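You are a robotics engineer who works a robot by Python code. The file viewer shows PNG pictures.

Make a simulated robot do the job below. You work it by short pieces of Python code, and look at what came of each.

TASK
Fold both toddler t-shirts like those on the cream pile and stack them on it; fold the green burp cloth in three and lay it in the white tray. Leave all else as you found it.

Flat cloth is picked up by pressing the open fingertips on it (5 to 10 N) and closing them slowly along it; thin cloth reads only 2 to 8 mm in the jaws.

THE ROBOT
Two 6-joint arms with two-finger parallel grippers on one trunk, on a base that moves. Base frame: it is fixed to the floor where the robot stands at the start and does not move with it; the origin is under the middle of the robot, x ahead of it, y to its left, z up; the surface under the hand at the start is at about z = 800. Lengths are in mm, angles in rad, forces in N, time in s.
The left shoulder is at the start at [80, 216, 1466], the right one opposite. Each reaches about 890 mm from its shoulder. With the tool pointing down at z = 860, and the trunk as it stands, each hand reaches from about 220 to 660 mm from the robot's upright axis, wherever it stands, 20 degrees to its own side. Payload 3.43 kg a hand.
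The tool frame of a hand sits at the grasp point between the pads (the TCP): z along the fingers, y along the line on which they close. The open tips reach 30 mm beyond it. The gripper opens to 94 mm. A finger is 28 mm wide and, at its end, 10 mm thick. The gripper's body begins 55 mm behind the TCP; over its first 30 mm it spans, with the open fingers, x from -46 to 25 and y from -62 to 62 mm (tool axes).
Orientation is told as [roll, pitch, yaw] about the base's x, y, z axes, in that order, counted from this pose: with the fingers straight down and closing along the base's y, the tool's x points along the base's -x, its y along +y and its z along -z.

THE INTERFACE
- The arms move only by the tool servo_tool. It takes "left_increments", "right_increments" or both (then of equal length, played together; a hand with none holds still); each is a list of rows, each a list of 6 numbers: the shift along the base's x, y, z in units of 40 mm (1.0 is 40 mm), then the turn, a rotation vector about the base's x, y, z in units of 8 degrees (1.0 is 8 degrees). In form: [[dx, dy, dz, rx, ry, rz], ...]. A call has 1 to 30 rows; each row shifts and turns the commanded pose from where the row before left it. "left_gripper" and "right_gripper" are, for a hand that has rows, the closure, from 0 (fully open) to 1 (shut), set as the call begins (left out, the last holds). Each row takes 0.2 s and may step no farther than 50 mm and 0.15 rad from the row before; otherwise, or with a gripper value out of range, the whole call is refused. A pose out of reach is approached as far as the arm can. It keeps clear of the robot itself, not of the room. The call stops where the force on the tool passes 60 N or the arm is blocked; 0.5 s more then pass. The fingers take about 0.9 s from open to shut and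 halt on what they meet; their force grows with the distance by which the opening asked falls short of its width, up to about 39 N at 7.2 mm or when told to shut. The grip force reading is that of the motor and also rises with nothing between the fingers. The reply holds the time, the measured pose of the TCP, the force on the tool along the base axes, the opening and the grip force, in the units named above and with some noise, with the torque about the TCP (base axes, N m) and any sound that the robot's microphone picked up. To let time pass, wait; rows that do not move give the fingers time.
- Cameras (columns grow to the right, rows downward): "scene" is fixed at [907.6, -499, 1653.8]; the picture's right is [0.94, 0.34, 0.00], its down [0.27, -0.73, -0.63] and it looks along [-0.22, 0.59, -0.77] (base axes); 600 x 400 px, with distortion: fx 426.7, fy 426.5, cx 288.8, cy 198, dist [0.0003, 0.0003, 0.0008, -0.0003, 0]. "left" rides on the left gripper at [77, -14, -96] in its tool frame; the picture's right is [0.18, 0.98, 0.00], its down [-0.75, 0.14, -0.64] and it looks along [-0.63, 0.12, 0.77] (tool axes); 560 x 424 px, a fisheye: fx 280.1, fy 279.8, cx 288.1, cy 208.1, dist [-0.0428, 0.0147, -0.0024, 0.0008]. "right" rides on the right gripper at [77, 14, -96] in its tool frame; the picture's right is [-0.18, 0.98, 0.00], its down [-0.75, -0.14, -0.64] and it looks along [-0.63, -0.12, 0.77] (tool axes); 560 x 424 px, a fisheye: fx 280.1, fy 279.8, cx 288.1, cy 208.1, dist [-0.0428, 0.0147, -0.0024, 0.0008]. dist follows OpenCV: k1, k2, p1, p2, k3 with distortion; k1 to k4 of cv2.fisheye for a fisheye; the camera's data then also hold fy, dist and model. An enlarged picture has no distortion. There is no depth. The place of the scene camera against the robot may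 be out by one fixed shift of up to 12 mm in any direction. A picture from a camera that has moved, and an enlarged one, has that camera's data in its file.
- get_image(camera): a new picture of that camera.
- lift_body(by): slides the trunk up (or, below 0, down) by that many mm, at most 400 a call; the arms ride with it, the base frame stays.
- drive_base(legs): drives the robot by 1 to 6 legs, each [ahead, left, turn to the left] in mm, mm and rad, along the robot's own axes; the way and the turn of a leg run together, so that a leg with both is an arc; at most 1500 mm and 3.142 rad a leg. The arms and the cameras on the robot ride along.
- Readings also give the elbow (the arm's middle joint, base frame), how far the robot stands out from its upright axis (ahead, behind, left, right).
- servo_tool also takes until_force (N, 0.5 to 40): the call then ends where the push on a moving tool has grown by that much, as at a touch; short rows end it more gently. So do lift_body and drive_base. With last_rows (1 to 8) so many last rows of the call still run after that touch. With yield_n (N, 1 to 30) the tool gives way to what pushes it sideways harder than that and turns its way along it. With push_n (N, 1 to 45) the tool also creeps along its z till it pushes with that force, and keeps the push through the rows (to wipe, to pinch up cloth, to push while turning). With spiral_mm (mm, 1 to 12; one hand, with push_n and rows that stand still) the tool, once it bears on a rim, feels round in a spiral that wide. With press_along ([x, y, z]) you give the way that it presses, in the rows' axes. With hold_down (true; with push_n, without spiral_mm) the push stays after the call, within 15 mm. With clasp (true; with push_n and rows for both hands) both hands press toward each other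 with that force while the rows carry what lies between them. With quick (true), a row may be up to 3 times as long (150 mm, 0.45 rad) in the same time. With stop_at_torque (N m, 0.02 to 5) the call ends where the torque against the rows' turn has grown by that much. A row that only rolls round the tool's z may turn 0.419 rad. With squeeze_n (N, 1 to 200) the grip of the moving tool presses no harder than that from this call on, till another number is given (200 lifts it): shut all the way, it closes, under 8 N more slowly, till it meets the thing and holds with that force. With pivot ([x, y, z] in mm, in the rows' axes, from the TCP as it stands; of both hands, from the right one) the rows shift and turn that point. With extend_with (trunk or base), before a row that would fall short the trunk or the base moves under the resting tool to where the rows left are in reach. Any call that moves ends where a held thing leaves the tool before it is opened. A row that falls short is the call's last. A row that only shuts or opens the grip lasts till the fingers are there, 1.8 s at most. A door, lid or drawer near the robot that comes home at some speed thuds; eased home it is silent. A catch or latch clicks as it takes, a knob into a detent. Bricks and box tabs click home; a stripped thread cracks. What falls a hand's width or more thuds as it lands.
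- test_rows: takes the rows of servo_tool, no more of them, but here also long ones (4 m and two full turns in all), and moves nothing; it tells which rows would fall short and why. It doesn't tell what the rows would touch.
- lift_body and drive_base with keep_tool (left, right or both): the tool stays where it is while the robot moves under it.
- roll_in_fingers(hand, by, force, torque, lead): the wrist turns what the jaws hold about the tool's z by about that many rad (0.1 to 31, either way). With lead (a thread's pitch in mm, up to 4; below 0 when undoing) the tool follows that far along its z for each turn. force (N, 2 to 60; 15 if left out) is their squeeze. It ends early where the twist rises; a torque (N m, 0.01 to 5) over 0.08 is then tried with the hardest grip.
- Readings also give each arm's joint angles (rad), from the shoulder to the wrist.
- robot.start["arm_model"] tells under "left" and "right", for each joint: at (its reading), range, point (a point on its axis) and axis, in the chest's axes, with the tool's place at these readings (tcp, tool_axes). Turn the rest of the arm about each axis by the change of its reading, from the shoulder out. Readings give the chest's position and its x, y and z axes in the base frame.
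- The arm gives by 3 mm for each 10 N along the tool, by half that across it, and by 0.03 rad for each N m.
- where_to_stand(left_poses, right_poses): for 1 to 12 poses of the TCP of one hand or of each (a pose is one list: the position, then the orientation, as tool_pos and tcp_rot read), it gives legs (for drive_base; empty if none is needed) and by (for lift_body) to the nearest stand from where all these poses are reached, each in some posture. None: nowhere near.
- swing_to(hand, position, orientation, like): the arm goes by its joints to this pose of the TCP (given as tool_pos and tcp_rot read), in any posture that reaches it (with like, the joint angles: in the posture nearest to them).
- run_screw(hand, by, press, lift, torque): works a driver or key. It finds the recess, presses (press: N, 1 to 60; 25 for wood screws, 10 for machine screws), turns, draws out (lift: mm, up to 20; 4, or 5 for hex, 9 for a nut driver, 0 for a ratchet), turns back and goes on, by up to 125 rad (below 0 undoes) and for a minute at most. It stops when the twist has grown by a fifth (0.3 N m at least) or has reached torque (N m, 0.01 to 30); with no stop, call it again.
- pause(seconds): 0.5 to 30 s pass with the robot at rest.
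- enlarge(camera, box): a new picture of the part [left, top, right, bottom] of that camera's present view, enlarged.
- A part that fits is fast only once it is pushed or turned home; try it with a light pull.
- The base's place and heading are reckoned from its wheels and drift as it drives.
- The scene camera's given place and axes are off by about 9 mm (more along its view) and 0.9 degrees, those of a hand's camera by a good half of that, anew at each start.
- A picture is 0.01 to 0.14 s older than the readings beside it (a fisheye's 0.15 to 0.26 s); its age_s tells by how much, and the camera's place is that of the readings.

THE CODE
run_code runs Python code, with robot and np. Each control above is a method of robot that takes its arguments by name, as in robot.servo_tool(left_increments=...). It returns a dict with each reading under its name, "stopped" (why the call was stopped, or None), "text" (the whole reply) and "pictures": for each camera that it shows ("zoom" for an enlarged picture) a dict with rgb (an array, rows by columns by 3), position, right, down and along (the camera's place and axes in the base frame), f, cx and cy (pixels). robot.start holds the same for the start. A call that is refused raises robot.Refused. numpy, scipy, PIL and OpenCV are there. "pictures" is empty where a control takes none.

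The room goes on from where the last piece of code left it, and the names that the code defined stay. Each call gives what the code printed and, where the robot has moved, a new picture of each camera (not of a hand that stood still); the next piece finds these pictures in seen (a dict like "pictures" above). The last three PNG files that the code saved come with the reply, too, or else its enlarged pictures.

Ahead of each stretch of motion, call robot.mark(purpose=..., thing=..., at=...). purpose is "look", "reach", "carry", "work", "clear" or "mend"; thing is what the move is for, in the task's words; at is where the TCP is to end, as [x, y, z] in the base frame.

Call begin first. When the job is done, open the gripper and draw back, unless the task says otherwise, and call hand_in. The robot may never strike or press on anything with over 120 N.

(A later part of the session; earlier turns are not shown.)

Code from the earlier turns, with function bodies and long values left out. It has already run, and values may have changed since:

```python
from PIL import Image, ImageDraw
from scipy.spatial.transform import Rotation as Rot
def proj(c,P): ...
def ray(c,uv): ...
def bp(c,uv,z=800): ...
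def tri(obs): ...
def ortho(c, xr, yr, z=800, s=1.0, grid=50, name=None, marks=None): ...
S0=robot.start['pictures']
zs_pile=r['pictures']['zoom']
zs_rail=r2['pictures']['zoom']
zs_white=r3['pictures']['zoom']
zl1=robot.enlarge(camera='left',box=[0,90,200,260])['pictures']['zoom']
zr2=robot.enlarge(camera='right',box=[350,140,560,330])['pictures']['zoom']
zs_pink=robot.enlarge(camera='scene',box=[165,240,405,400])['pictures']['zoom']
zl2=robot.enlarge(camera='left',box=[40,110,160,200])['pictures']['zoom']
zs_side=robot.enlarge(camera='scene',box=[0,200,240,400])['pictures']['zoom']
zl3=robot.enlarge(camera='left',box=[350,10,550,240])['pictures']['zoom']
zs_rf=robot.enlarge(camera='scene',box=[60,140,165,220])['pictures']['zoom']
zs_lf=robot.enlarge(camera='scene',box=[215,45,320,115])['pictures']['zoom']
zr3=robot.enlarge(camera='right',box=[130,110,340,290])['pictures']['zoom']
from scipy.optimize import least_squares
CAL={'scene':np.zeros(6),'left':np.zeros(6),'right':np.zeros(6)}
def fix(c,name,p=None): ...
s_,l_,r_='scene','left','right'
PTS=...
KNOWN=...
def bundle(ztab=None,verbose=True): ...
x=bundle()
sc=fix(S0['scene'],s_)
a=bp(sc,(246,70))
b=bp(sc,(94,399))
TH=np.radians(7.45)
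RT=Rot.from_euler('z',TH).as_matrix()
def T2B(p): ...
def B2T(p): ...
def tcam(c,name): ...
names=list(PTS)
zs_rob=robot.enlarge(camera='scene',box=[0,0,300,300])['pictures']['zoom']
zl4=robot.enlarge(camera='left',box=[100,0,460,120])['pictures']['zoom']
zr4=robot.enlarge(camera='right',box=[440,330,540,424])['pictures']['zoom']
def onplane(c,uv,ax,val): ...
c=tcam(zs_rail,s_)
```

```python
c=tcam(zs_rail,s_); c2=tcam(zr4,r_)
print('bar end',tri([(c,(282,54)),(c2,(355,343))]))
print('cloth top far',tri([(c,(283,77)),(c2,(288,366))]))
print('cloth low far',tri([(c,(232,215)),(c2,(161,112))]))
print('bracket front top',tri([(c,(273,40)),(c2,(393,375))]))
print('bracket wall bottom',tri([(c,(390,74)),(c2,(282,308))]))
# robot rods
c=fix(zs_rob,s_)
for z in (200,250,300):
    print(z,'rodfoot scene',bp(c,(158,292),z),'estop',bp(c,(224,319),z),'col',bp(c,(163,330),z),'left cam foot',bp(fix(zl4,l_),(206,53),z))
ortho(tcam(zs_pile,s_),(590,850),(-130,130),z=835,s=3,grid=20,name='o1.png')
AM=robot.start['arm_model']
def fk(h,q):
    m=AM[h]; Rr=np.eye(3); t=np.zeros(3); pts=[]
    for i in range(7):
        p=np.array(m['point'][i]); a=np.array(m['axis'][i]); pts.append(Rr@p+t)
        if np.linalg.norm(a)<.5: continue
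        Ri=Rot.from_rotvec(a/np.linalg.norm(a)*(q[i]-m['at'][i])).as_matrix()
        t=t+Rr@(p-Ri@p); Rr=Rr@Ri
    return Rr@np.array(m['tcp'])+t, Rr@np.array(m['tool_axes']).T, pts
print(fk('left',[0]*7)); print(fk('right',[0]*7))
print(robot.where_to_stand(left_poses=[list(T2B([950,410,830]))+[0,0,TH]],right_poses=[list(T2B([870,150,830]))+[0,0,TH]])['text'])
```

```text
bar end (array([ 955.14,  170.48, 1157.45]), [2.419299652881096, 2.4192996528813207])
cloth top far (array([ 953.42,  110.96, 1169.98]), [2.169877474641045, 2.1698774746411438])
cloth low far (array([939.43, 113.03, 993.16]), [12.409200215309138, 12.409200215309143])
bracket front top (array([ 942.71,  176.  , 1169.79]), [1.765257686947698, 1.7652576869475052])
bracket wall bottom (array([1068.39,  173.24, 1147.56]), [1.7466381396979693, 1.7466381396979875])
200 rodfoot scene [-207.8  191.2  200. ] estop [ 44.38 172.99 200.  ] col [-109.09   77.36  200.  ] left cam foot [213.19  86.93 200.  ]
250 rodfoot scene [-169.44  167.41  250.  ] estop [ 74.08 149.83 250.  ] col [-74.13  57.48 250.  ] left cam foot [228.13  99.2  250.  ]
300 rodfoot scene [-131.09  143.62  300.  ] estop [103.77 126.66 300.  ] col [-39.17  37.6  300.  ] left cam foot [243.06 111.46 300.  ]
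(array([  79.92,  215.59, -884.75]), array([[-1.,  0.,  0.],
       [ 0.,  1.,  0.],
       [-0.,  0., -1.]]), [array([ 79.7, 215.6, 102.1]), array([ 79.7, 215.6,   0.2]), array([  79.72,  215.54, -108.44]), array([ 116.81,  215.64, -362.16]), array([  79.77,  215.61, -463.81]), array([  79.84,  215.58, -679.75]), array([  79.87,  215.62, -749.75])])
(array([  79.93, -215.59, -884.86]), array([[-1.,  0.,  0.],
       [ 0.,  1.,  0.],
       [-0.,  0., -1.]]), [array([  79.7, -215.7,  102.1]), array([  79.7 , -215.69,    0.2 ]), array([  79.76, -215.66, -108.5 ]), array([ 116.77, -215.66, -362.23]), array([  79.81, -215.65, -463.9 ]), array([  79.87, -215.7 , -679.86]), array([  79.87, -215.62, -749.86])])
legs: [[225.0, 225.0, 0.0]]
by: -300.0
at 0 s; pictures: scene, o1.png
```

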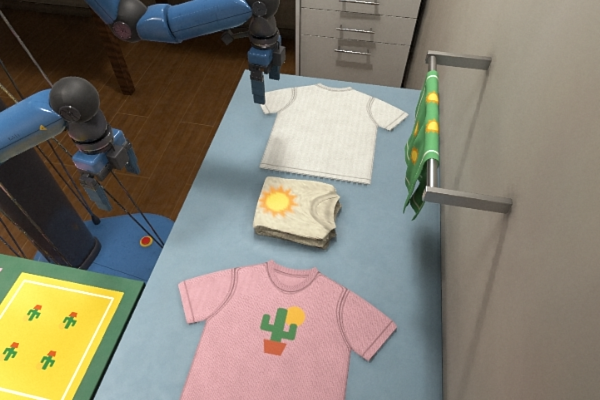

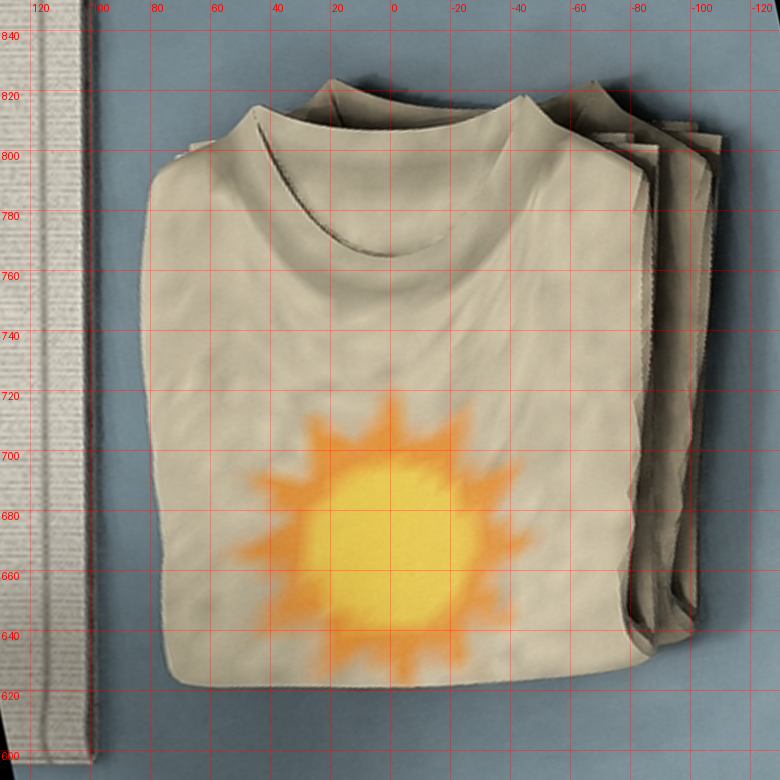

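```python
I1=ortho(fix(zl1,l_),(0,450),(-350,400),z=150,s=1,grid=50)
I2=ortho(fix(zl4,l_),(0,450),(-350,400),z=80,s=1,grid=50)
I=Image.new('RGB',(750,900)); I.paste(I1,(0,0)); I.paste(I2,(0,450)); I.save('o1.png')
ortho(fix(zs_rob,s_),(-500,400),(-300,500),z=200,s=1,grid=50,name='o2.png')
c=tcam(S0['right'],r_)
print('legs',bp(c,(443,36),0),bp(c,(246,56),0))
c=tcam(zs_rob,s_); print('wood leg',bp(c,(200,123),0),'cab',bp(c,(425,100),0))
c=tcam(zl3,l_); print('cab foot',bp(c,(303,470),0),bp(c,(430,308),0))
# front-left guy wire: seen in scene from (245,312)ish to (178,265); assume y about 90
c=fix(zs_rob,s_)
for p in [(250,318),(178,255),(100,118),(8,0)]:
    print(p,onplane(c,p,1,90),onplane(c,p,1,60))
```

```text
legs [476.96 500.55   0.  ] [ 383.48 -306.15    0.  ]
wood leg [-597.96 1258.3     0.  ] cab [ 397.21 1643.92    0.  ]
cab foot [1055.35 1612.53    0.  ] [ 428.67 1584.63    0.  ]
(250, 318) [244.46  90.   433.02] [278.17  60.   495.04]
(178, 255) [106.07  90.   634.43] [146.79  60.   686.25]
(100, 118) [  93.42   90.   1023.48] [ 134.78   60.   1055.57]
(8, 0) [  32.46   90.   1230.21] [  76.91   60.   1251.82]
at 0 s; pictures: o1.png, o2.png
```

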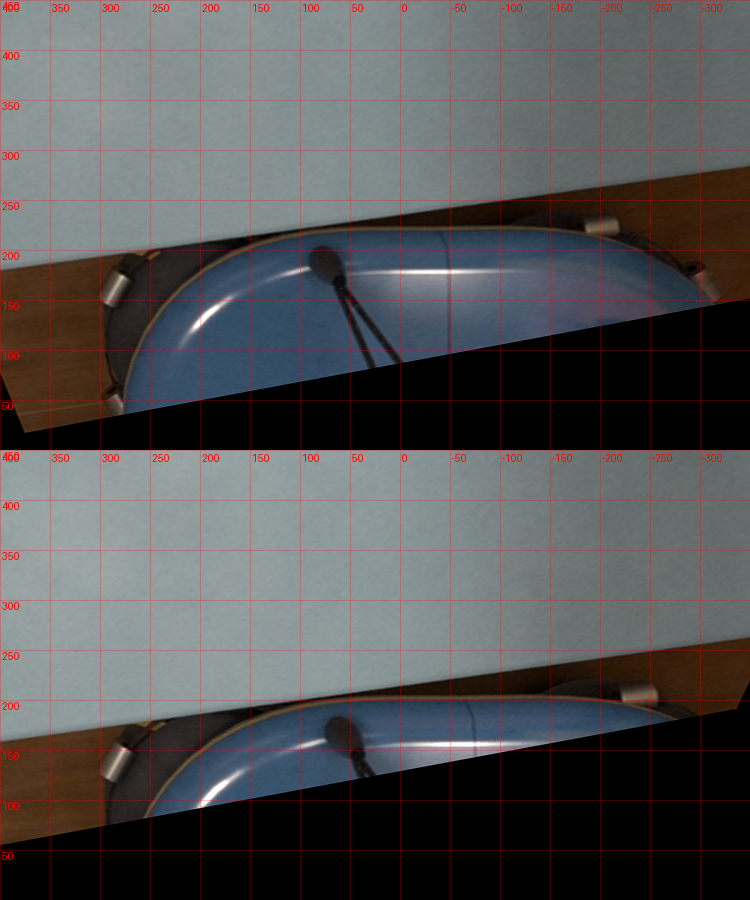

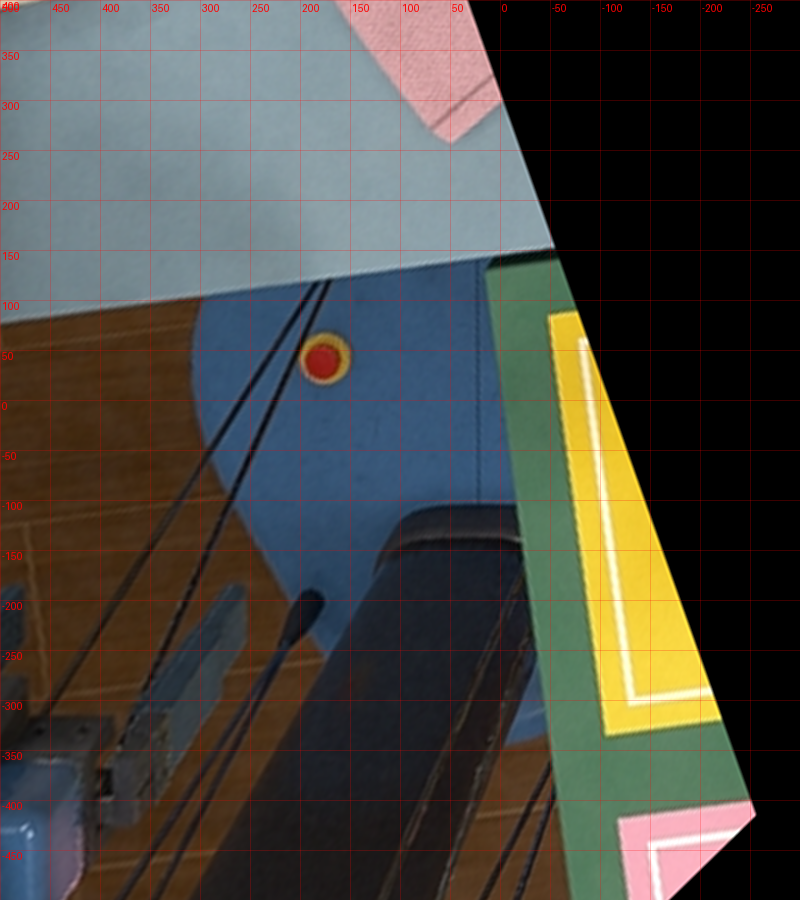

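```python
R0=np.diag([-1.,1,-1])
def Rz(a): return Rot.from_euler('z',a,degrees=True).as_matrix()
def Ry(a): return Rot.from_euler('y',a,degrees=True).as_matrix()
def Rx(a): return Rot.from_euler('x',a,degrees=True).as_matrix()
def ori(yaw=0,tu=0,tv=0):
    # tu>0: fingers point to +u ; tv>0: fingers point to +v
    return Rot.from_rotvec(np.radians([tv,-tu,0])).as_matrix()@Rz(yaw)@R0
L1=np.hypot(37,362.3); L2=np.hypot(37,317.6); A1=np.arctan2(37,362.3); A2=np.arctan2(37,317.6)
def ik(h,p,R,stance):
    u0,v0,hd,H=stance
    Rb=Rz(hd); sg=1 if h=='left' else -1
    P=Rb.T@(np.array(p,float)-[u0,v0,H])-[79.7,sg*215.6,0]; Rl=Rb.T@R
    W=P-205*Rl[:,2]
    j1=np.arctan2(W[1],W[0]); r=np.hypot(W[0],W[1]); d=np.hypot(r,W[2])
    c=np.clip((d*d-L1*L1-L2*L2)/(2*L1*L2),-1,1); e=np.arccos(c)
    j4=e+A1+A2
    a=np.arctan2(r,-W[2])-np.arctan2(L2*np.sin(e),L1+L2*np.cos(e)); j2=a-A1
    Rf=Rz(np.degrees(j1))@Ry(-np.degrees(j2+j4))
    M=Rf.T@Rl@R0
    a5,b6,c7=Rot.from_matrix(M).as_euler('ZYZ')
    el=Rb@(np.array([np.cos(j1)*L1*np.sin(a),np.sin(j1)*L1*np.sin(a),-L1*np.cos(a)])+[79.7,sg*215.6,0])+[u0,v0,H]
    bad=[]
    if d>675: bad.append('far')
    if j4>2.55: bad.append('near')
    if b6>1.99: bad.append('wrist')
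    if abs(c7)>2.98: bad.append('roll')
    if abs(a5)>2.84: bad.append('j5')
    if abs(j1)>1.85: bad.append('j1')
    return dict(q=np.array([sg*j1,j2,j4,a5,-b6,c7]),d=d,elbow=el,wrist=np.array(p)-205*R[:,2],bad=bad)
def show(h,p,R,stance):
    k=ik(h,p,R,stance); print(h[0],np.round(p),'d=%.0f'%k['d'],k['q'],'el',k['elbow'].round(),k['bad'])
show('left',B2T([552,319,999]),ori(-7.45),(0,0,-7.45,1465.5))
for H in (1280,1340):
    stn=(210,240,0,H); print(H)
    for h,p,t in [('left',(528,405,830),25),('right',(597,160,830),25),('left',(652,390,950),0),('right',(652,175,885),0),('left',(770,390,842),-20),('right',(700,175,842),-30),
              ('left',(940,405,830),12),('right',(872,160,830),0),('left',(816,390,950),25),('left',(696,390,842),50),('right',(765,175,842),45)]:
        show(h,p,ori(0,t),stn)
```

```text
l [589. 245. 999.] d=550 [ 0.22  0.38  1.5   0.   -1.88 -0.22] el [ 276.  218. 1143.] []
1280
l [528 405 830] d=309 [-0.32 -0.54  2.43 -0.13 -1.48  0.31] el [145. 504. 949.] []
r [597 160 830] d=370 [-0.55 -0.23  2.22  0.22 -1.62 -0.5 ] el [251.   1. 919.] []
l [652 390 950] d=389 [-0.18  0.27  2.16  0.   -2.42  0.18] el [419. 432. 940.] ['wrist']
r [652 175 885] d=436 [-0.39  0.21  1.98 -0.   -2.2  -0.39] el [394.  68. 934.] ['wrist']
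l [770 390 842] d=606 [-0.12  0.6   1.18  0.05 -2.13  0.14] el [ 524.  428. 1003.] ['wrist']
r [700 175 842] d=595 [-0.29  0.53  1.25 -0.19 -2.29 -0.37] el [497.  85. 987.] ['wrist']
l [940 405 830] d=659 [-0.08  0.83  0.76 -0.02 -1.38  0.08] el [ 580.  431. 1062.] []
r [872 160 830] d=646 [-0.23  0.77  0.89  0.   -1.66 -0.23] el [ 561.   88. 1045.] []
l [816 390 950] d=467 [-0.15  0.4   1.86 -0.06 -1.83  0.12] el [464. 430. 961.] []
l [696 390 842] d=400 [-0.26 -0.26  2.11 -0.23 -1.01  0.29] el [234. 470. 920.] []
r [765 175 842] d=467 [-0.43  0.04  1.86  0.32 -1.18 -0.44] el [336.  45. 919.] []
1340
l [528 405 830] d=361 [-0.32 -0.56  2.25 -0.14 -1.28  0.33] el [ 138.  506. 1013.] []
r [597 160 830] d=415 [-0.55 -0.26  2.06  0.23 -1.42 -0.54] el [240.  -6. 981.] []
l [652 390 950] d=412 [-0.18  0.16  2.07  0.   -2.23  0.18] el [383. 439. 988.] ['wrist']
r [652 175 885] d=465 [-0.39  0.15  1.87  0.   -2.01 -0.39] el [372.  59. 987.] ['wrist']
l [770 390 842] d=633 [-0.12  0.6   1.    0.04 -1.95  0.13] el [ 524.  428. 1062.] []
r [700 175 842] d=623 [-0.29  0.53  1.07 -0.16 -2.1  -0.33] el [ 497.   85. 1047.] ['wrist']
l [940 405 830] d=684 [-0.08  0.98  0.25 -0.02 -1.03  0.09] el [ 611.  429. 1170.] ['far']
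r [872 160 830] d=671 [-0.23  0.82  0.61  0.   -1.42 -0.23] el [ 571.   90. 1119.] []
l [816 390 950] d=489 [-0.15  0.33  1.77 -0.06 -1.66  0.13] el [ 439.  433. 1009.] []
l [696 390 842] d=448 [-0.26 -0.27  1.94 -0.27 -0.83  0.35] el [230. 471. 981.] []
r [765 175 842] d=506 [-0.43  0.02  1.7   0.35 -1.   -0.51] el [329.  42. 978.] []
at 0 s; pictures: none, as the robot has not moved
```

```python
def tilt_range(h,p,stn,yaw=0,tv=0):
    ok=[t for t in range(-60,61,2) if not ik(h,p,ori(yaw,t,tv),stn)['bad']]
    return (min(ok),max(ok)) if ok else None
pts=[('left',(528,405,830)),('right',(597,160,830)),('left',(580,390,920)),('left',(652,390,945)),('right',(652,175,885)),('left',(730,390,915)),('left',(775,390,842)),('right',(710,175,842)),
              ('left',(940,405,830)),('right',(872,160,830)),('left',(890,390,920)),('left',(816,390,945)),('left',(696,390,842)),('right',(765,175,842))]
for H in (1300,1340,1380,1420,1465):
    print(H,[tilt_range(h,p,(250,160,0,H)) for h,p in pts])
```

```text
1300 [(-2, 60), (2, 60), (54, 60), (22, 60), (12, 60), (16, 60), (-2, 60), (-2, 60), (-2, 60), (-10, 60), (-2, 60), (16, 60), (4, 60), (-10, 60)]
1340 [(-8, 60), (-10, 60), (10, 60), (16, 60), (2, 60), (8, 60), (-12, 60), (-16, 60), (4, 60), (-4, 60), (-20, 60), (8, 60), (-6, 60), (-32, 60)]
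1380 [(-16, 60), (-22, 60), (2, 60), (8, 60), (-8, 60), (0, 60), (-34, 60), (-38, 60), (10, 60), (2, 60), (-16, 60), (-2, 60), (-14, 60), (-26, 60)]
1420 [(-24, 60), (-54, 60), (-4, 60), (0, 60), (-22, 60), (-10, 60), (-28, 60), (-32, 60), (20, 60), (10, 60), (-12, 60), (-14, 60), (-46, 60), (-18, 60)]
1465 [(-36, 60), (-44, 60), (-14, 60), (-8, 60), (-42, 60), (-24, 60), (-20, 60), (-22, 60), None, (26, 54), (-6, 60), (-28, 60), (-36, 60), (-10, 60)]
at 0 s; pictures: none, as the robot has not moved
```

```python
st=dict(robot.start)
ODO=np.zeros(3)  # true = told + ODO (table axes)
def upd(r):
    global st
    st.update({k:v for k,v in r.items() if k!='pictures'})
    if r.get('stopped'): print('STOPPED:',r['stopped'])
    return r
def pose(h):
    p=B2T(st[h+'_tool_pos'])+ODO
    R=RT.T@Rot.from_euler('xyz',st[h+'_tcp_rot']).as_matrix()@R0
    return p,R
def stance():
    x,y,hd=st['robot x, y, heading']; c=B2T(st['chest position'])+ODO
    return (c[0],c[1],np.degrees(hd-TH),c[2])
def mark(purpose,thing,p):
    robot.mark(purpose=purpose,thing=thing,at=[float(v) for v in T2B(np.array(p,float)-ODO)])
def G(w): return float(np.clip(1-w/94.,0,1))
def status():
    for h in ('left','right'):
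        p,R=pose(h)
        print(h,p.round(1),'z',R[:,2].round(2),'y',R[:,1].round(2),'F',B2T(st[h+'_ft_force']).round(1),'w',st[h+'_gripper_width'],'g',st[h+'_grip_force'],'q',np.delete(st[h+'_joint angles'],2))
    print('stance',np.round(stance(),1),'t',st['clock'])
def rows_of(h,path):
    p,R=pose(h); rows=[]
    for q,Q in path:
        rows.append([float(v) for v in np.concatenate([T2B(np.array(q)-p)/40,T2B(Rot.from_matrix(Q@R.T).as_rotvec())/np.radians(8)])]); p,R=np.array(q,float),Q
    return rows
from scipy.interpolate import PchipInterpolator
from scipy.spatial.transform import Slerp
def plan(way,step=35,turn=7,start=None):
    # way: {hand:[(p,R),...]} equal counts; smooth path through the waypoints
    W={h:[(start or {}).get(h) or pose(h)]+[(np.array(p,float),R) for p,R in w] for h,w in way.items()}
    n=len(next(iter(W.values())))
    dur=[max(max(np.linalg.norm(w[i+1][0]-w[i][0])/step,np.degrees(Rot.from_matrix(w[i+1][1]@w[i][1].T).magnitude())/turn,0.05) for w in W.values()) for i in range(n-1)]
    t=np.concatenate([[0],np.cumsum(dur)]); N=int(np.ceil(t[-1]))
    while True:
        ts=np.linspace(0,t[-1],N+1); ts[-1]=t[-1]; out={}; ok=True
        for h,w in W.items():
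            P=PchipInterpolator(t,np.array([a for a,b in w]))(ts); Q=Slerp(t,Rot.from_matrix(np.array([b for a,b in w])))(ts).as_matrix()
            if np.linalg.norm(np.diff(P,axis=0),axis=1).max()>47: ok=False
            out[h]=list(zip(P[1:],Q[1:]))
        if ok: return out
        N+=1
def check(paths,stn=None):
    stn=stn or stance(); bad=[]
    for h,path in paths.items():
        for i,(p,R) in enumerate(path):
            k=ik(h,p,R,stn)
            if k['bad']: bad.append((h,i,p.round(),k['bad'],k['q'].round(2)))
    return bad
def play(paths,grip=None,**kw):
    N=len(next(iter(paths.values()))); r=None
    nch=int(np.ceil(N/30)); sz=int(np.ceil(N/nch))
    for a in range(0,N,sz):
        args={h+'_increments':rows_of(h,p[a:a+sz]) for h,p in paths.items()}
        if a==0:
            for h,w in (grip or {}).items(): args[h+'_gripper']=G(w)
        r=upd(robot.servo_tool(**args,**kw))
        if r.get('stopped'): break
    return r
def go(left=None,right=None,step=35,turn=7,grip=None,force=False,**kw):
    way={h:w for h,w in (('left',left),('right',right)) if w is not None}
    paths=plan(way,step,turn); bad=check(paths)
    if bad:
        print('IK',bad[:3],len(bad))
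        if not force: raise RuntimeError('reach')
    return play(paths,grip,**kw)
def drive_to(u,v,hd,**kw):
    u0,v0,h0,_=stance(); th=np.radians(hd-h0)
    d=Rz(h0+(hd-h0)/2).T@np.array([u-u0,v-v0,0]); k=1 if abs(th)<1e-3 else (th/2)/np.sin(th/2)
    return upd(robot.drive_base(legs=[[float(d[0]*k),float(d[1]*k),float(th)]],**kw))
def hcam(c,name):
    d=tcam(c,name)
    if name!='scene': d['position']=d['position']+ODO
    return d
mark('reach','white toddler t-shirt',(528,405,830))
r=drive_to(250,160,0); print(r['text'])
upd(robot.lift_body(by=-45)); status()
```

```text
clock: 2.9
left_tool_pos: [731.9, 573.7, 1000.2]
left_tcp_rot: [0.0, 0.0, 0.129]
left_ft_force: [0.3, 0.6, 0.1]
left_ft_torque: [-0.08, -0.05, -0.13]
left_gripper_width: 93.9
left_grip_force: 0.0
left_joint angles: [0.216, 0.382, 0.0, 1.497, 0.0, -1.881, -0.216]
left_elbow: [438.0, 469.0, 1143.0]
right_tool_pos: [613.2, 146.7, 998.9]
right_tcp_rot: [0.002, -0.002, 0.129]
right_ft_force: [0.8, 0.5, 1.3]
right_ft_torque: [-0.03, 0.12, -0.03]
right_gripper_width: 93.9
right_grip_force: 0.0
right_joint angles: [-0.4, -0.044, 0.0, 2.054, 0.0, -2.011, 0.401]
right_elbow: [353.0, -6.0, 1102.0]
trunk travel left (down, up): [-797.0, 43.0]
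robot x, y, heading: [227.7, 187.7, 0.131]
stands out: [600.0, 400.0, 380.0, 340.0]
chest position: [225.6, 185.4, 1465.6]
chest axes: [[0.9916, 0.1295, 0.0011], [-0.1295, 0.9916, 0.001], [-0.001, -0.0011, 1.0]]
left [801.3 475.2 955.3] z [-0.  0. -1.] y [0. 1. 0.] F [-0.8 -2.7 -1.5] w 93.9 g 0.1 q [ 0.22  0.38  1.5   0.   -1.88 -0.22]
right [628.4  67.2 954.4] z [ 0. -0. -1.] y [0. 1. 0.] F [ 0.4 -0.5  0.7] w 93.9 g 0.0 q [-0.4  -0.04  2.05  0.   -2.01  0.4 ]
stance [ 249.5  156.2    0.1 1420.7] t 4.1
at 4 s; pictures: scene, right, left
```

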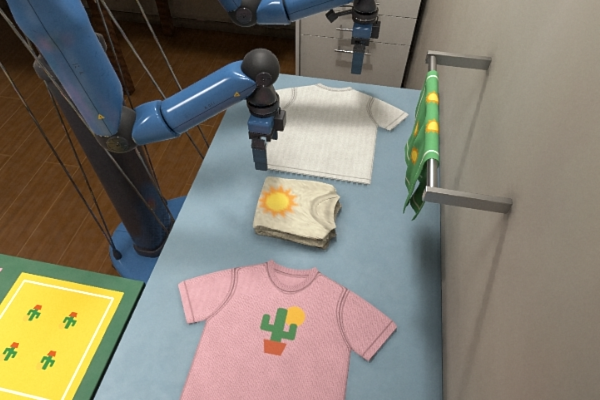

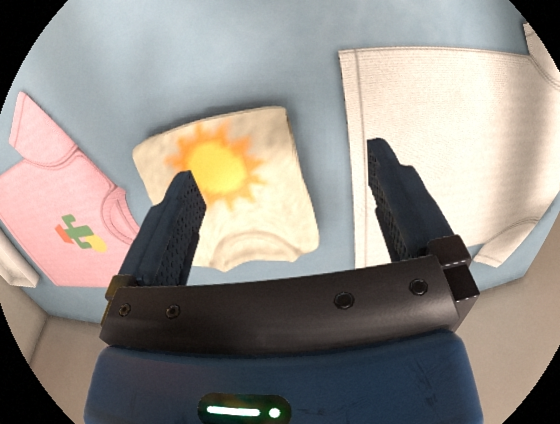

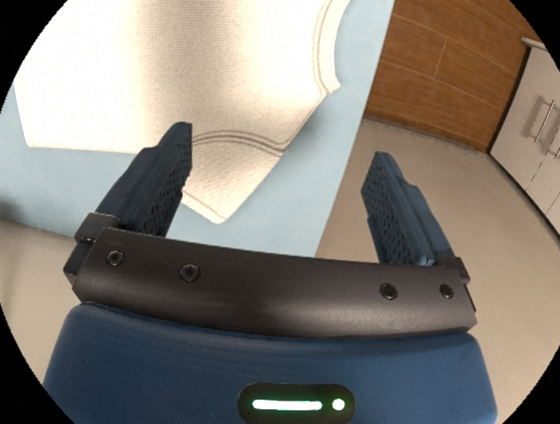

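```python
S1=dict(seen)
cr=hcam(S1['right'],r_); cl=hcam(S1['left'],l_)
print('hem near',bp(cr,(339,50),804),'pit',bp(cr,(529,55),804),'pink slv',bp(cr,(22,91),804))
print('hem far',bp(cl,(27,146),804),'slv',bp(cl,(220,224),804),'col',bp(cl,(340,87),804))
ortho(cr,(480,1070),(-700,500),z=803,s=1,grid=50,name='o1.png')
ortho(cl,(620,1070),(50,600),z=803,s=2,grid=50,name='o2.png')
z=robot.enlarge(camera='right',box=[215,90,385,280])['pictures']['zoom']; Image.fromarray(z['rgb']).save('o3.png')
```

```text
hem near [588.18 125.03 804.  ] pit [586.15 353.28 804.  ] pink slv [ 504.55 -244.13  804.  ]
hem far [886.8  121.21 804.  ] slv [974.69 422.92 804.  ] col [785.36 522.11 804.  ]
at 4 s; pictures: o1.png, o2.png, o3.png
```

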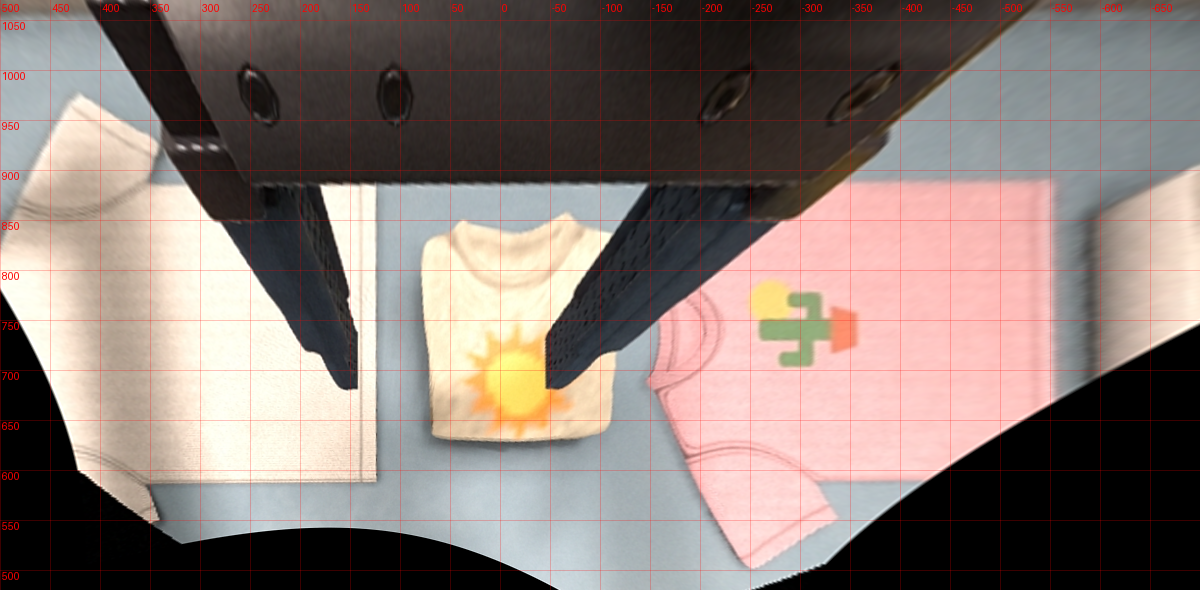

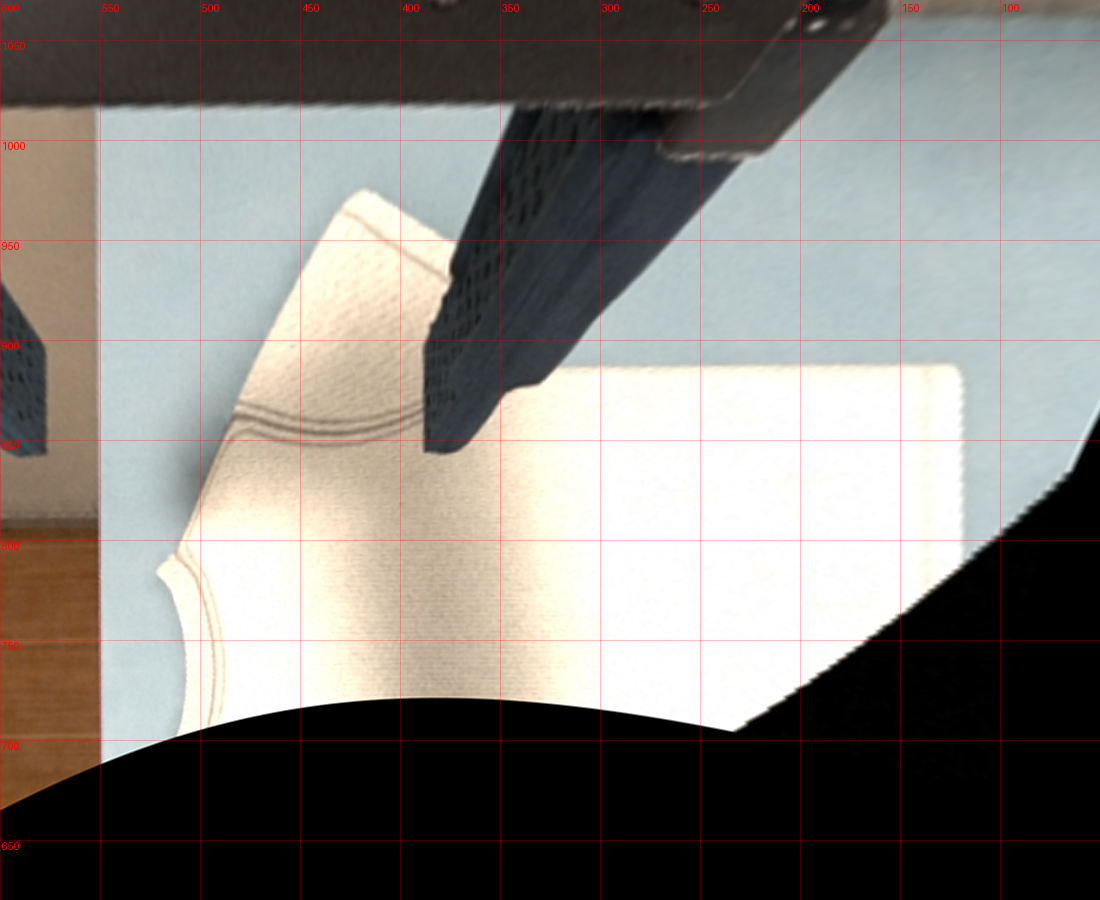

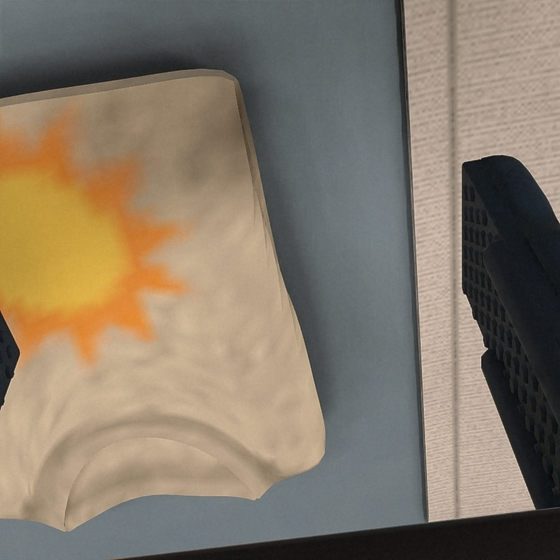

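```python
def tip(u,v,z,R=None):
    R=ori() if R is None else R
    return (np.array([u,v,z],float)-30*R[:,2],R)
def tippos(h):
    p,R=pose(h); return p+30*R[:,2]
mark('reach','white toddler t-shirt',(532,405,832))
go(left=[tip(570,412,865),tip(532,405,812)],right=[tip(603,150,865),tip(600,160,812)],grip={'left':46,'right':46},step=40)
status()
```

```text
IK [('right', 0, array([624.,  83., 953.]), ['wrist'], array([-0.45, -0.04,  2.05,  0.  , -2.01, -0.45])), ('right', 1, array([619.,  98., 949.]), ['wrist'], array([-0.5 , -0.04,  2.03,  0.  , -1.99, -0.5 ]))] 2
Traceback (most recent call last):
  File "code16", line 8, in <module>
    go(left=[tip(570,412,865),tip(532,405,812)],right=[tip(603,150,865),tip(600,160,812)],grip={'left':46,'right':46},step=40)
    ~~^^^^^^^^^^^^^^^^^^^^^^^^^^^^^^^^^^^^^^^^^^^^^^^^^^^^^^^^^^^^^^^^^^^^^^^^^^^^^^^^^^^^^^^^^^^^^^^^^^^^^^^^^^^^^^^^^^^^^^^^
  File "code14", line 67, in go
    if not force: raise RuntimeError('reach')
                  ^^^^^^^^^^^^^^^^^^^^^^^^^^^
RuntimeError: reach
at 4 s; pictures: none, as the robot has not moved
```

```python
go(left=[tip(570,412,860),tip(532,405,812)],right=[tip(604,146,845),tip(600,160,812)],grip={'left':46,'right':46},step=40,force=True)
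status()
```

```text
left [531.9 405.  841. ] z [-0.  0. -1.] y [-0.  1.  0.] F [ 1.1 -1.5 -0.5] w 45.6 g 0.0 q [ 0.16 -0.42  2.02 -0.   -1.6  -0.16]
right [599.7 160.1 841.6] z [-0. -0. -1.] y [ 0.  1. -0.] F [-0.6 -1.   2.2] w 45.9 g 0.0 q [-0.68 -0.02  1.68 -0.   -1.66  0.68]
stance [ 249.7  156.3    0.1 1420.7] t 6.8
at 7 s; pictures: scene, right, left
```

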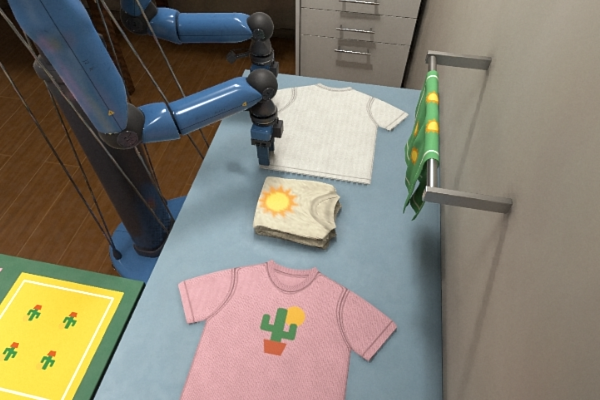

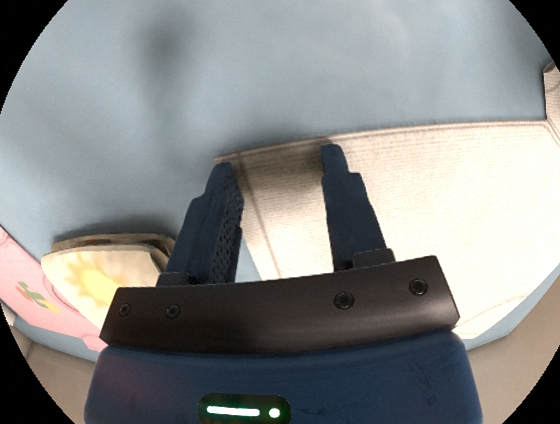

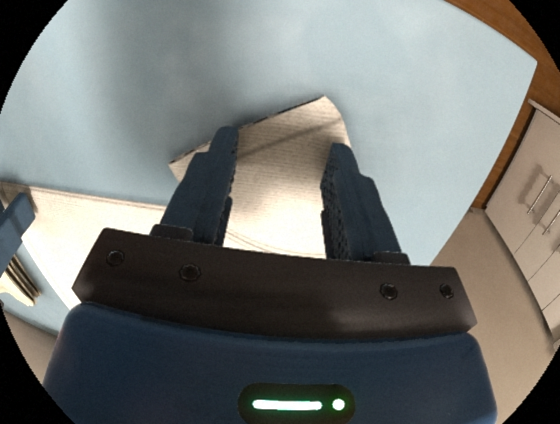

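```python
Z6=[0.]*6
def sh(du=0,dv=0,dz=0): return [float(v) for v in T2B([du,dv,dz])/40]+[0.,0.,0.]
r=upd(robot.servo_tool(left_increments=[sh(-3,0,-6),Z6,Z6,Z6],right_increments=[sh(0,0,-6),Z6,Z6,Z6],push_n=7))
print(r['text']); status()
```

```text
clock: 8.0
left_tool_pos: [472.2, 470.5, 832.0]
left_tcp_rot: [-0.002, 0.0, 0.131]
left_ft_force: [-0.5, -0.6, 7.7]
left_mean force: [0.22, -0.33, 6.27]
left_ft_torque: [0.08, 0.03, -0.01]
left_gripper_width: 45.5
left_grip_force: 0.1
left_joint angles: [0.168, -0.422, 0.0, 1.99, 0.002, -1.569, -0.166]
left_elbow: [169.0, 378.0, 1075.0]
right_tool_pos: [573.7, 236.2, 834.0]
right_tcp_rot: [-0.004, 0.0, 0.129]
right_ft_force: [0.7, -0.8, 1.8]
right_mean force: [0.85, -0.97, 1.63]
right_ft_torque: [0.07, 0.07, -0.01]
right_gripper_width: 45.9
right_grip_force: 0.1
right_joint angles: [-0.682, -0.023, 0.0, 1.651, -0.002, -1.63, 0.684]
right_elbow: [354.0, 5.0, 1058.0]
left joints allow a turn about the tool's z of: [2.793, -3.142]
right joints allow a turn about the tool's z of: [2.269, -3.665]
trunk travel left (down, up): [-752.0, 88.0]
robot x, y, heading: [228.0, 188.1, 0.132]
stands out: [400.0, 400.0, 350.0, 340.0]
chest position: [227.0, 187.2, 1420.8]
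chest axes: [[0.9916, 0.1297, 0.0002], [-0.1297, 0.9916, 0.0001], [-0.0002, -0.0001, 1.0]]
left [529.2 405.3 832. ] z [ 0. -0. -1.] y [-0.  1. -0.] F [-0.6 -0.5  7.7] w 45.5 g 0.1 q [ 0.17 -0.42  1.99  0.   -1.57 -0.17]
right [599.5 159.8 834. ] z [-0. -0. -1.] y [ 0.  1. -0.] F [ 0.6 -0.9  1.8] w 45.9 g 0.1 q [-0.68 -0.02  1.65 -0.   -1.63  0.68]
stance [ 249.4  156.2    0.1 1420.8] t 8.0
at 8 s; pictures: scene, right, left
```

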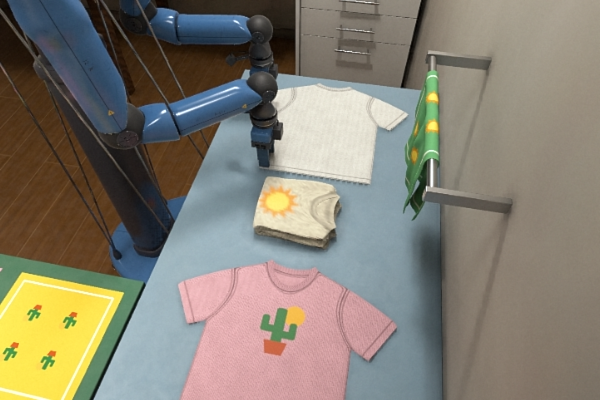

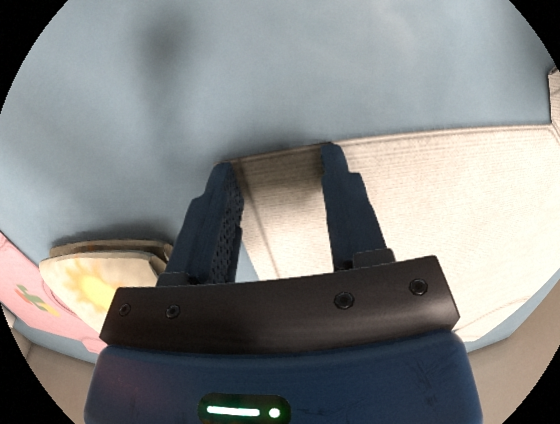

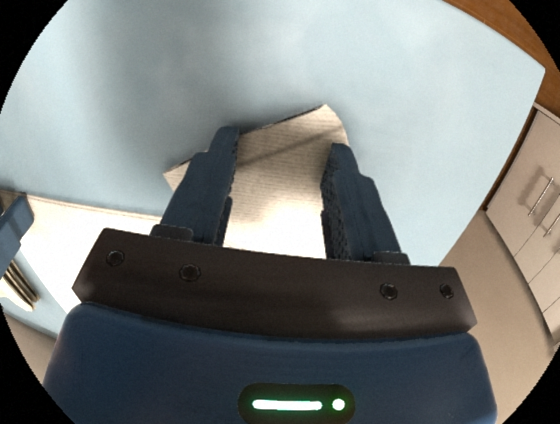

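```python
r=upd(robot.servo_tool(right_increments=[sh(0,0,-2),Z6,Z6],push_n=7))
status()
if st['right_ft_force'][2]>4:
    r=upd(robot.servo_tool(left_increments=[Z6]+[sh(0,-3,0)]*3+[Z6,Z6],right_increments=[Z6]+[sh(0,5,0)]*3+[Z6,Z6],left_gripper=1,right_gripper=1,squeeze_n=6))
    print(r['text']); status()
```

```text
left [529.1 405.2 832. ] z [ 0.  0. -1.] y [-0.  1.  0.] F [0.2 0.1 7.3] w 45.5 g 0.0 q [ 0.17 -0.42  1.99  0.   -1.57 -0.17]
right [599.3 159.7 832.2] z [ 0. -0. -1.] y [ 0.  1. -0.] F [-0.4 -0.9  6.4] w 45.9 g 0.3 q [-0.68 -0.02  1.64 -0.   -1.62  0.68]
stance [ 248.8  156.     0.1 1420.8] t 8.7
clock: 13.5
left_tool_pos: [473.3, 462.0, 832.1]
left_tcp_rot: [-0.002, -0.003, 0.131]
left_ft_force: [-1.0, 1.4, 4.5]
left_mean force: [-1.04, 1.43, 4.62]
left_ft_torque: [-0.04, -0.23, -0.14]
left_gripper_width: 4.8
left_grip_force: 7.7
left_joint angles: [0.127, -0.428, 0.0, 1.993, 0.003, -1.562, -0.127]
left_elbow: [166.0, 382.0, 1076.0]
right_tool_pos: [572.1, 251.3, 832.2]
right_tcp_rot: [-0.005, 0.002, 0.129]
right_ft_force: [-0.8, -3.7, 5.4]
right_mean force: [-0.06, -3.83, 4.23]
right_ft_torque: [0.41, -0.33, -0.02]
right_gripper_width: 4.3
right_grip_force: 8.2
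right_joint angles: [-0.714, 0.009, 0.0, 1.609, -0.002, -1.623, 0.716]
right_elbow: [361.0, 14.0, 1059.0]
left joints allow a turn about the tool's z of: [2.793, -3.142]
right joints allow a turn about the tool's z of: [2.269, -3.665]
trunk travel left (down, up): [-752.0, 88.0]
robot x, y, heading: [228.0, 188.1, 0.132]
stands out: [400.0, 400.0, 350.0, 340.0]
chest position: [226.5, 187.0, 1420.8]
chest axes: [[0.9916, 0.1297, 0.0006], [-0.1297, 0.9916, 0.0002], [-0.0006, -0.0002, 1.0]]
left [529.2 396.7 832.1] z [ 0. -0. -1.] y [-0.  1. -0.] F [-0.8  1.5  4.5] w 4.8 g 7.7 q [ 0.13 -0.43  1.99  0.   -1.56 -0.13]
right [599.9 175.  832.2] z [-0. -0. -1.] y [ 0.  1. -0.] F [-1.3 -3.6  5.4] w 4.3 g 8.2 q [-0.71  0.01  1.61 -0.   -1.62  0.72]
stance [ 248.8  156.1    0.1 1420.8] t 13.5
at 13 s; pictures: scene, right, left
```

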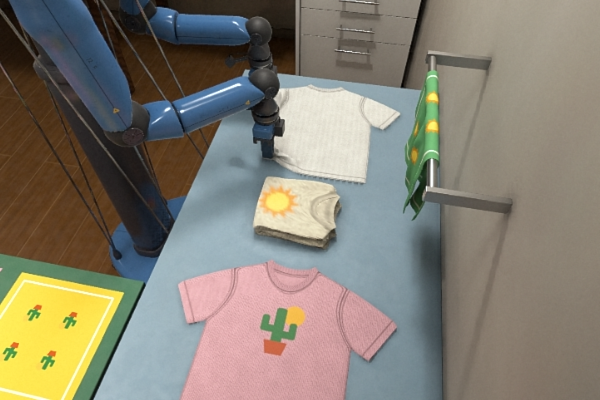

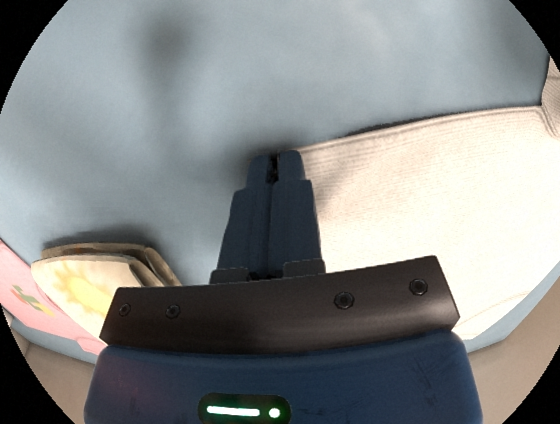

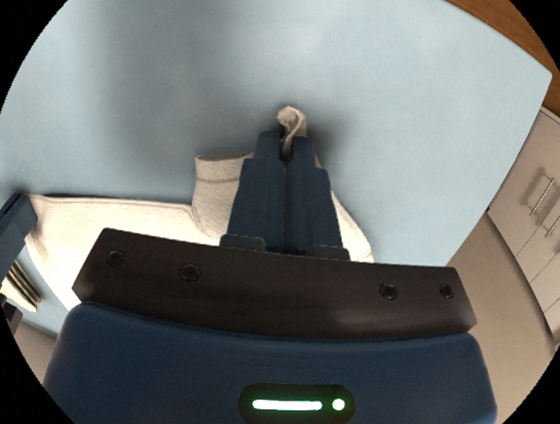

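```python
def look(box=(235,65,425,205),ur=(450,1020),vr=(60,580),z=803,s=1.5,name='o1.png',raw='o0.png',grid=50,marks=None):
    zz=robot.enlarge(camera='scene',box=list(box))['pictures']['zoom']
    if raw: Image.fromarray(zz['rgb']).resize((900,int(900*zz['rgb'].shape[0]/zz['rgb'].shape[1])),Image.LANCZOS).save(raw)
    c=hcam(zz,s_); ortho(c,ur,vr,z=z,s=s,grid=grid,name=name,marks=marks); return c
c=look()
```

```text
at 13 s; pictures: o0.png, o1.png
```

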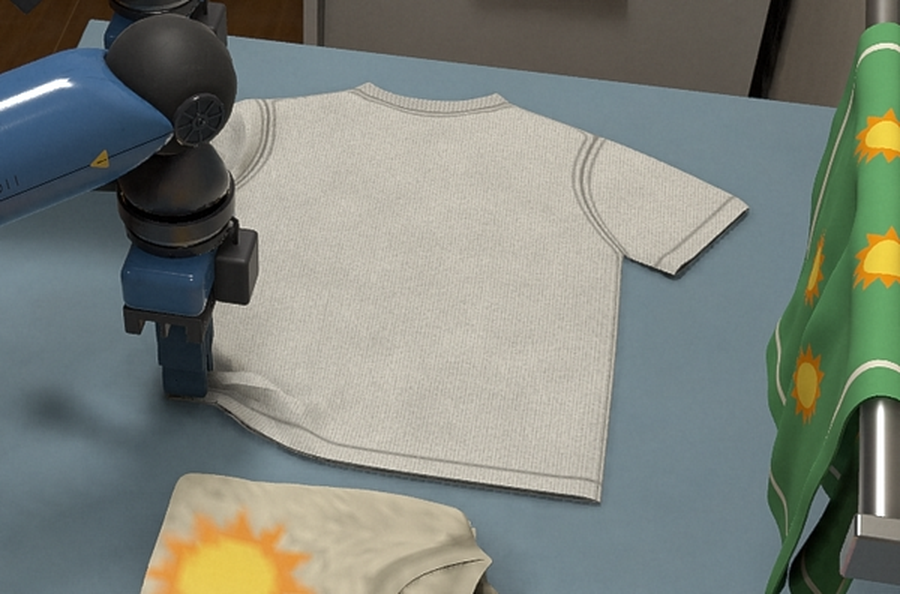

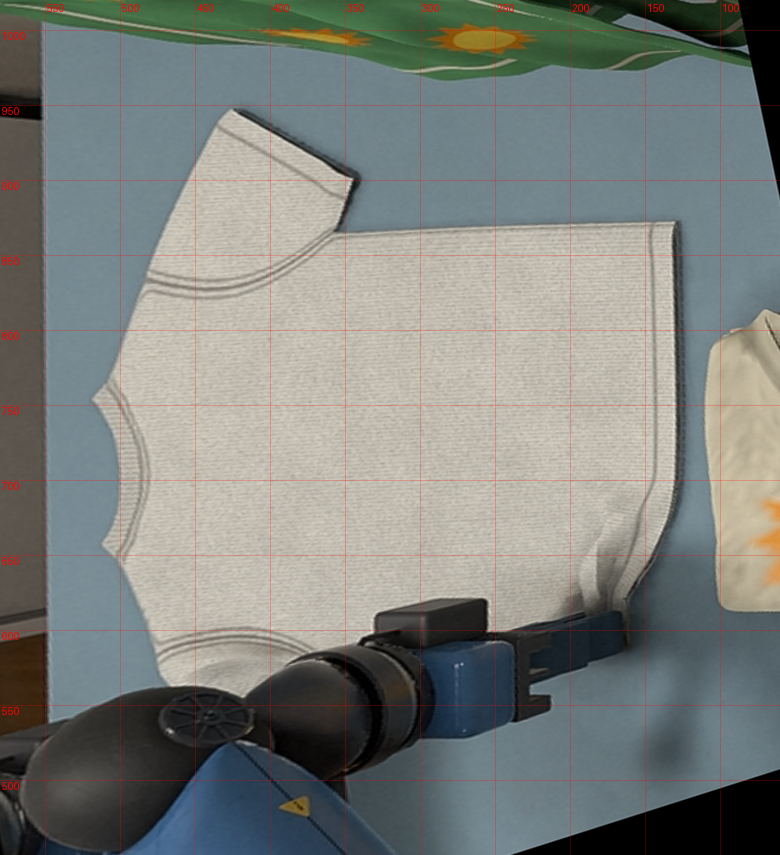

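```python
mark('work','white toddler t-shirt',(725,400,855))
go(left=[tip(556,398,845,ori(0,2)),tip(615,400,870,ori(0,1)),tip(675,402,855,ori(0,-9)),tip(715,403,828,ori(0,-26))],
   right=[tip(605,173,820,ori(0,-8)),tip(625,171,836,ori(0,-18)),tip(648,170,834,ori(0,-30)),tip(662,170,824,ori(0,-40))],
   grip={'left':0,'right':0},squeeze_n=20,step=18,turn=5)
status(); c=look()
```

```text
IK [('right', 13, array([681., 170., 847.]), ['far'], array([-0.44,  0.69,  0.47, -0.29, -1.8 , -0.41]))] 1
Traceback (most recent call last):
  File "code21", line 3, in <module>
    go(left=[tip(556,398,845,ori(0,2)),tip(615,400,870,ori(0,1)),tip(675,402,855,ori(0,-9)),tip(715,403,828,ori(0,-26))],
    ~~^^^^^^^^^^^^^^^^^^^^^^^^^^^^^^^^^^^^^^^^^^^^^^^^^^^^^^^^^^^^^^^^^^^^^^^^^^^^^^^^^^^^^^^^^^^^^^^^^^^^^^^^^^^^^^^^^^^
  File "code14", line 67, in go
    if not force: raise RuntimeError('reach')
                  ^^^^^^^^^^^^^^^^^^^^^^^^^^^
RuntimeError: reach
at 13 s; pictures: none, as the robot has not moved
```

```python
go(left=[tip(556,398,845,ori(0,2)),tip(615,400,870,ori(0,1)),tip(675,402,855,ori(0,-9)),tip(715,403,828,ori(0,-26))],
   right=[tip(605,173,820,ori(0,-8)),tip(625,171,836,ori(0,-18)),tip(648,170,834,ori(0,-28)),tip(662,170,824,ori(0,-36))],
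   grip={'left':0,'right':0},squeeze_n=20,step=18,turn=5)
status(); c=look()
```

```text
left [727.5 401.7 852.5] z [-0.44  0.   -0.9 ] y [-0.  1.  0.] F [-1.  -0.8 -1.2] w 4.3 g 18.0 q [ 0.06  0.41  1.07 -0.03 -1.94 -0.06]
right [679.4 170.1 847.3] z [-0.58  0.01 -0.81] y [0.01 1.   0.01] F [0.3 2.7 0. ] w 3.8 g 17.4 q [-0.45  0.57  0.73  0.28 -1.86  0.46]
stance [ 249.3  156.2    0.1 1420.8] t 16.8
at 17 s; pictures: scene, right, left, o0.png, o1.png
```

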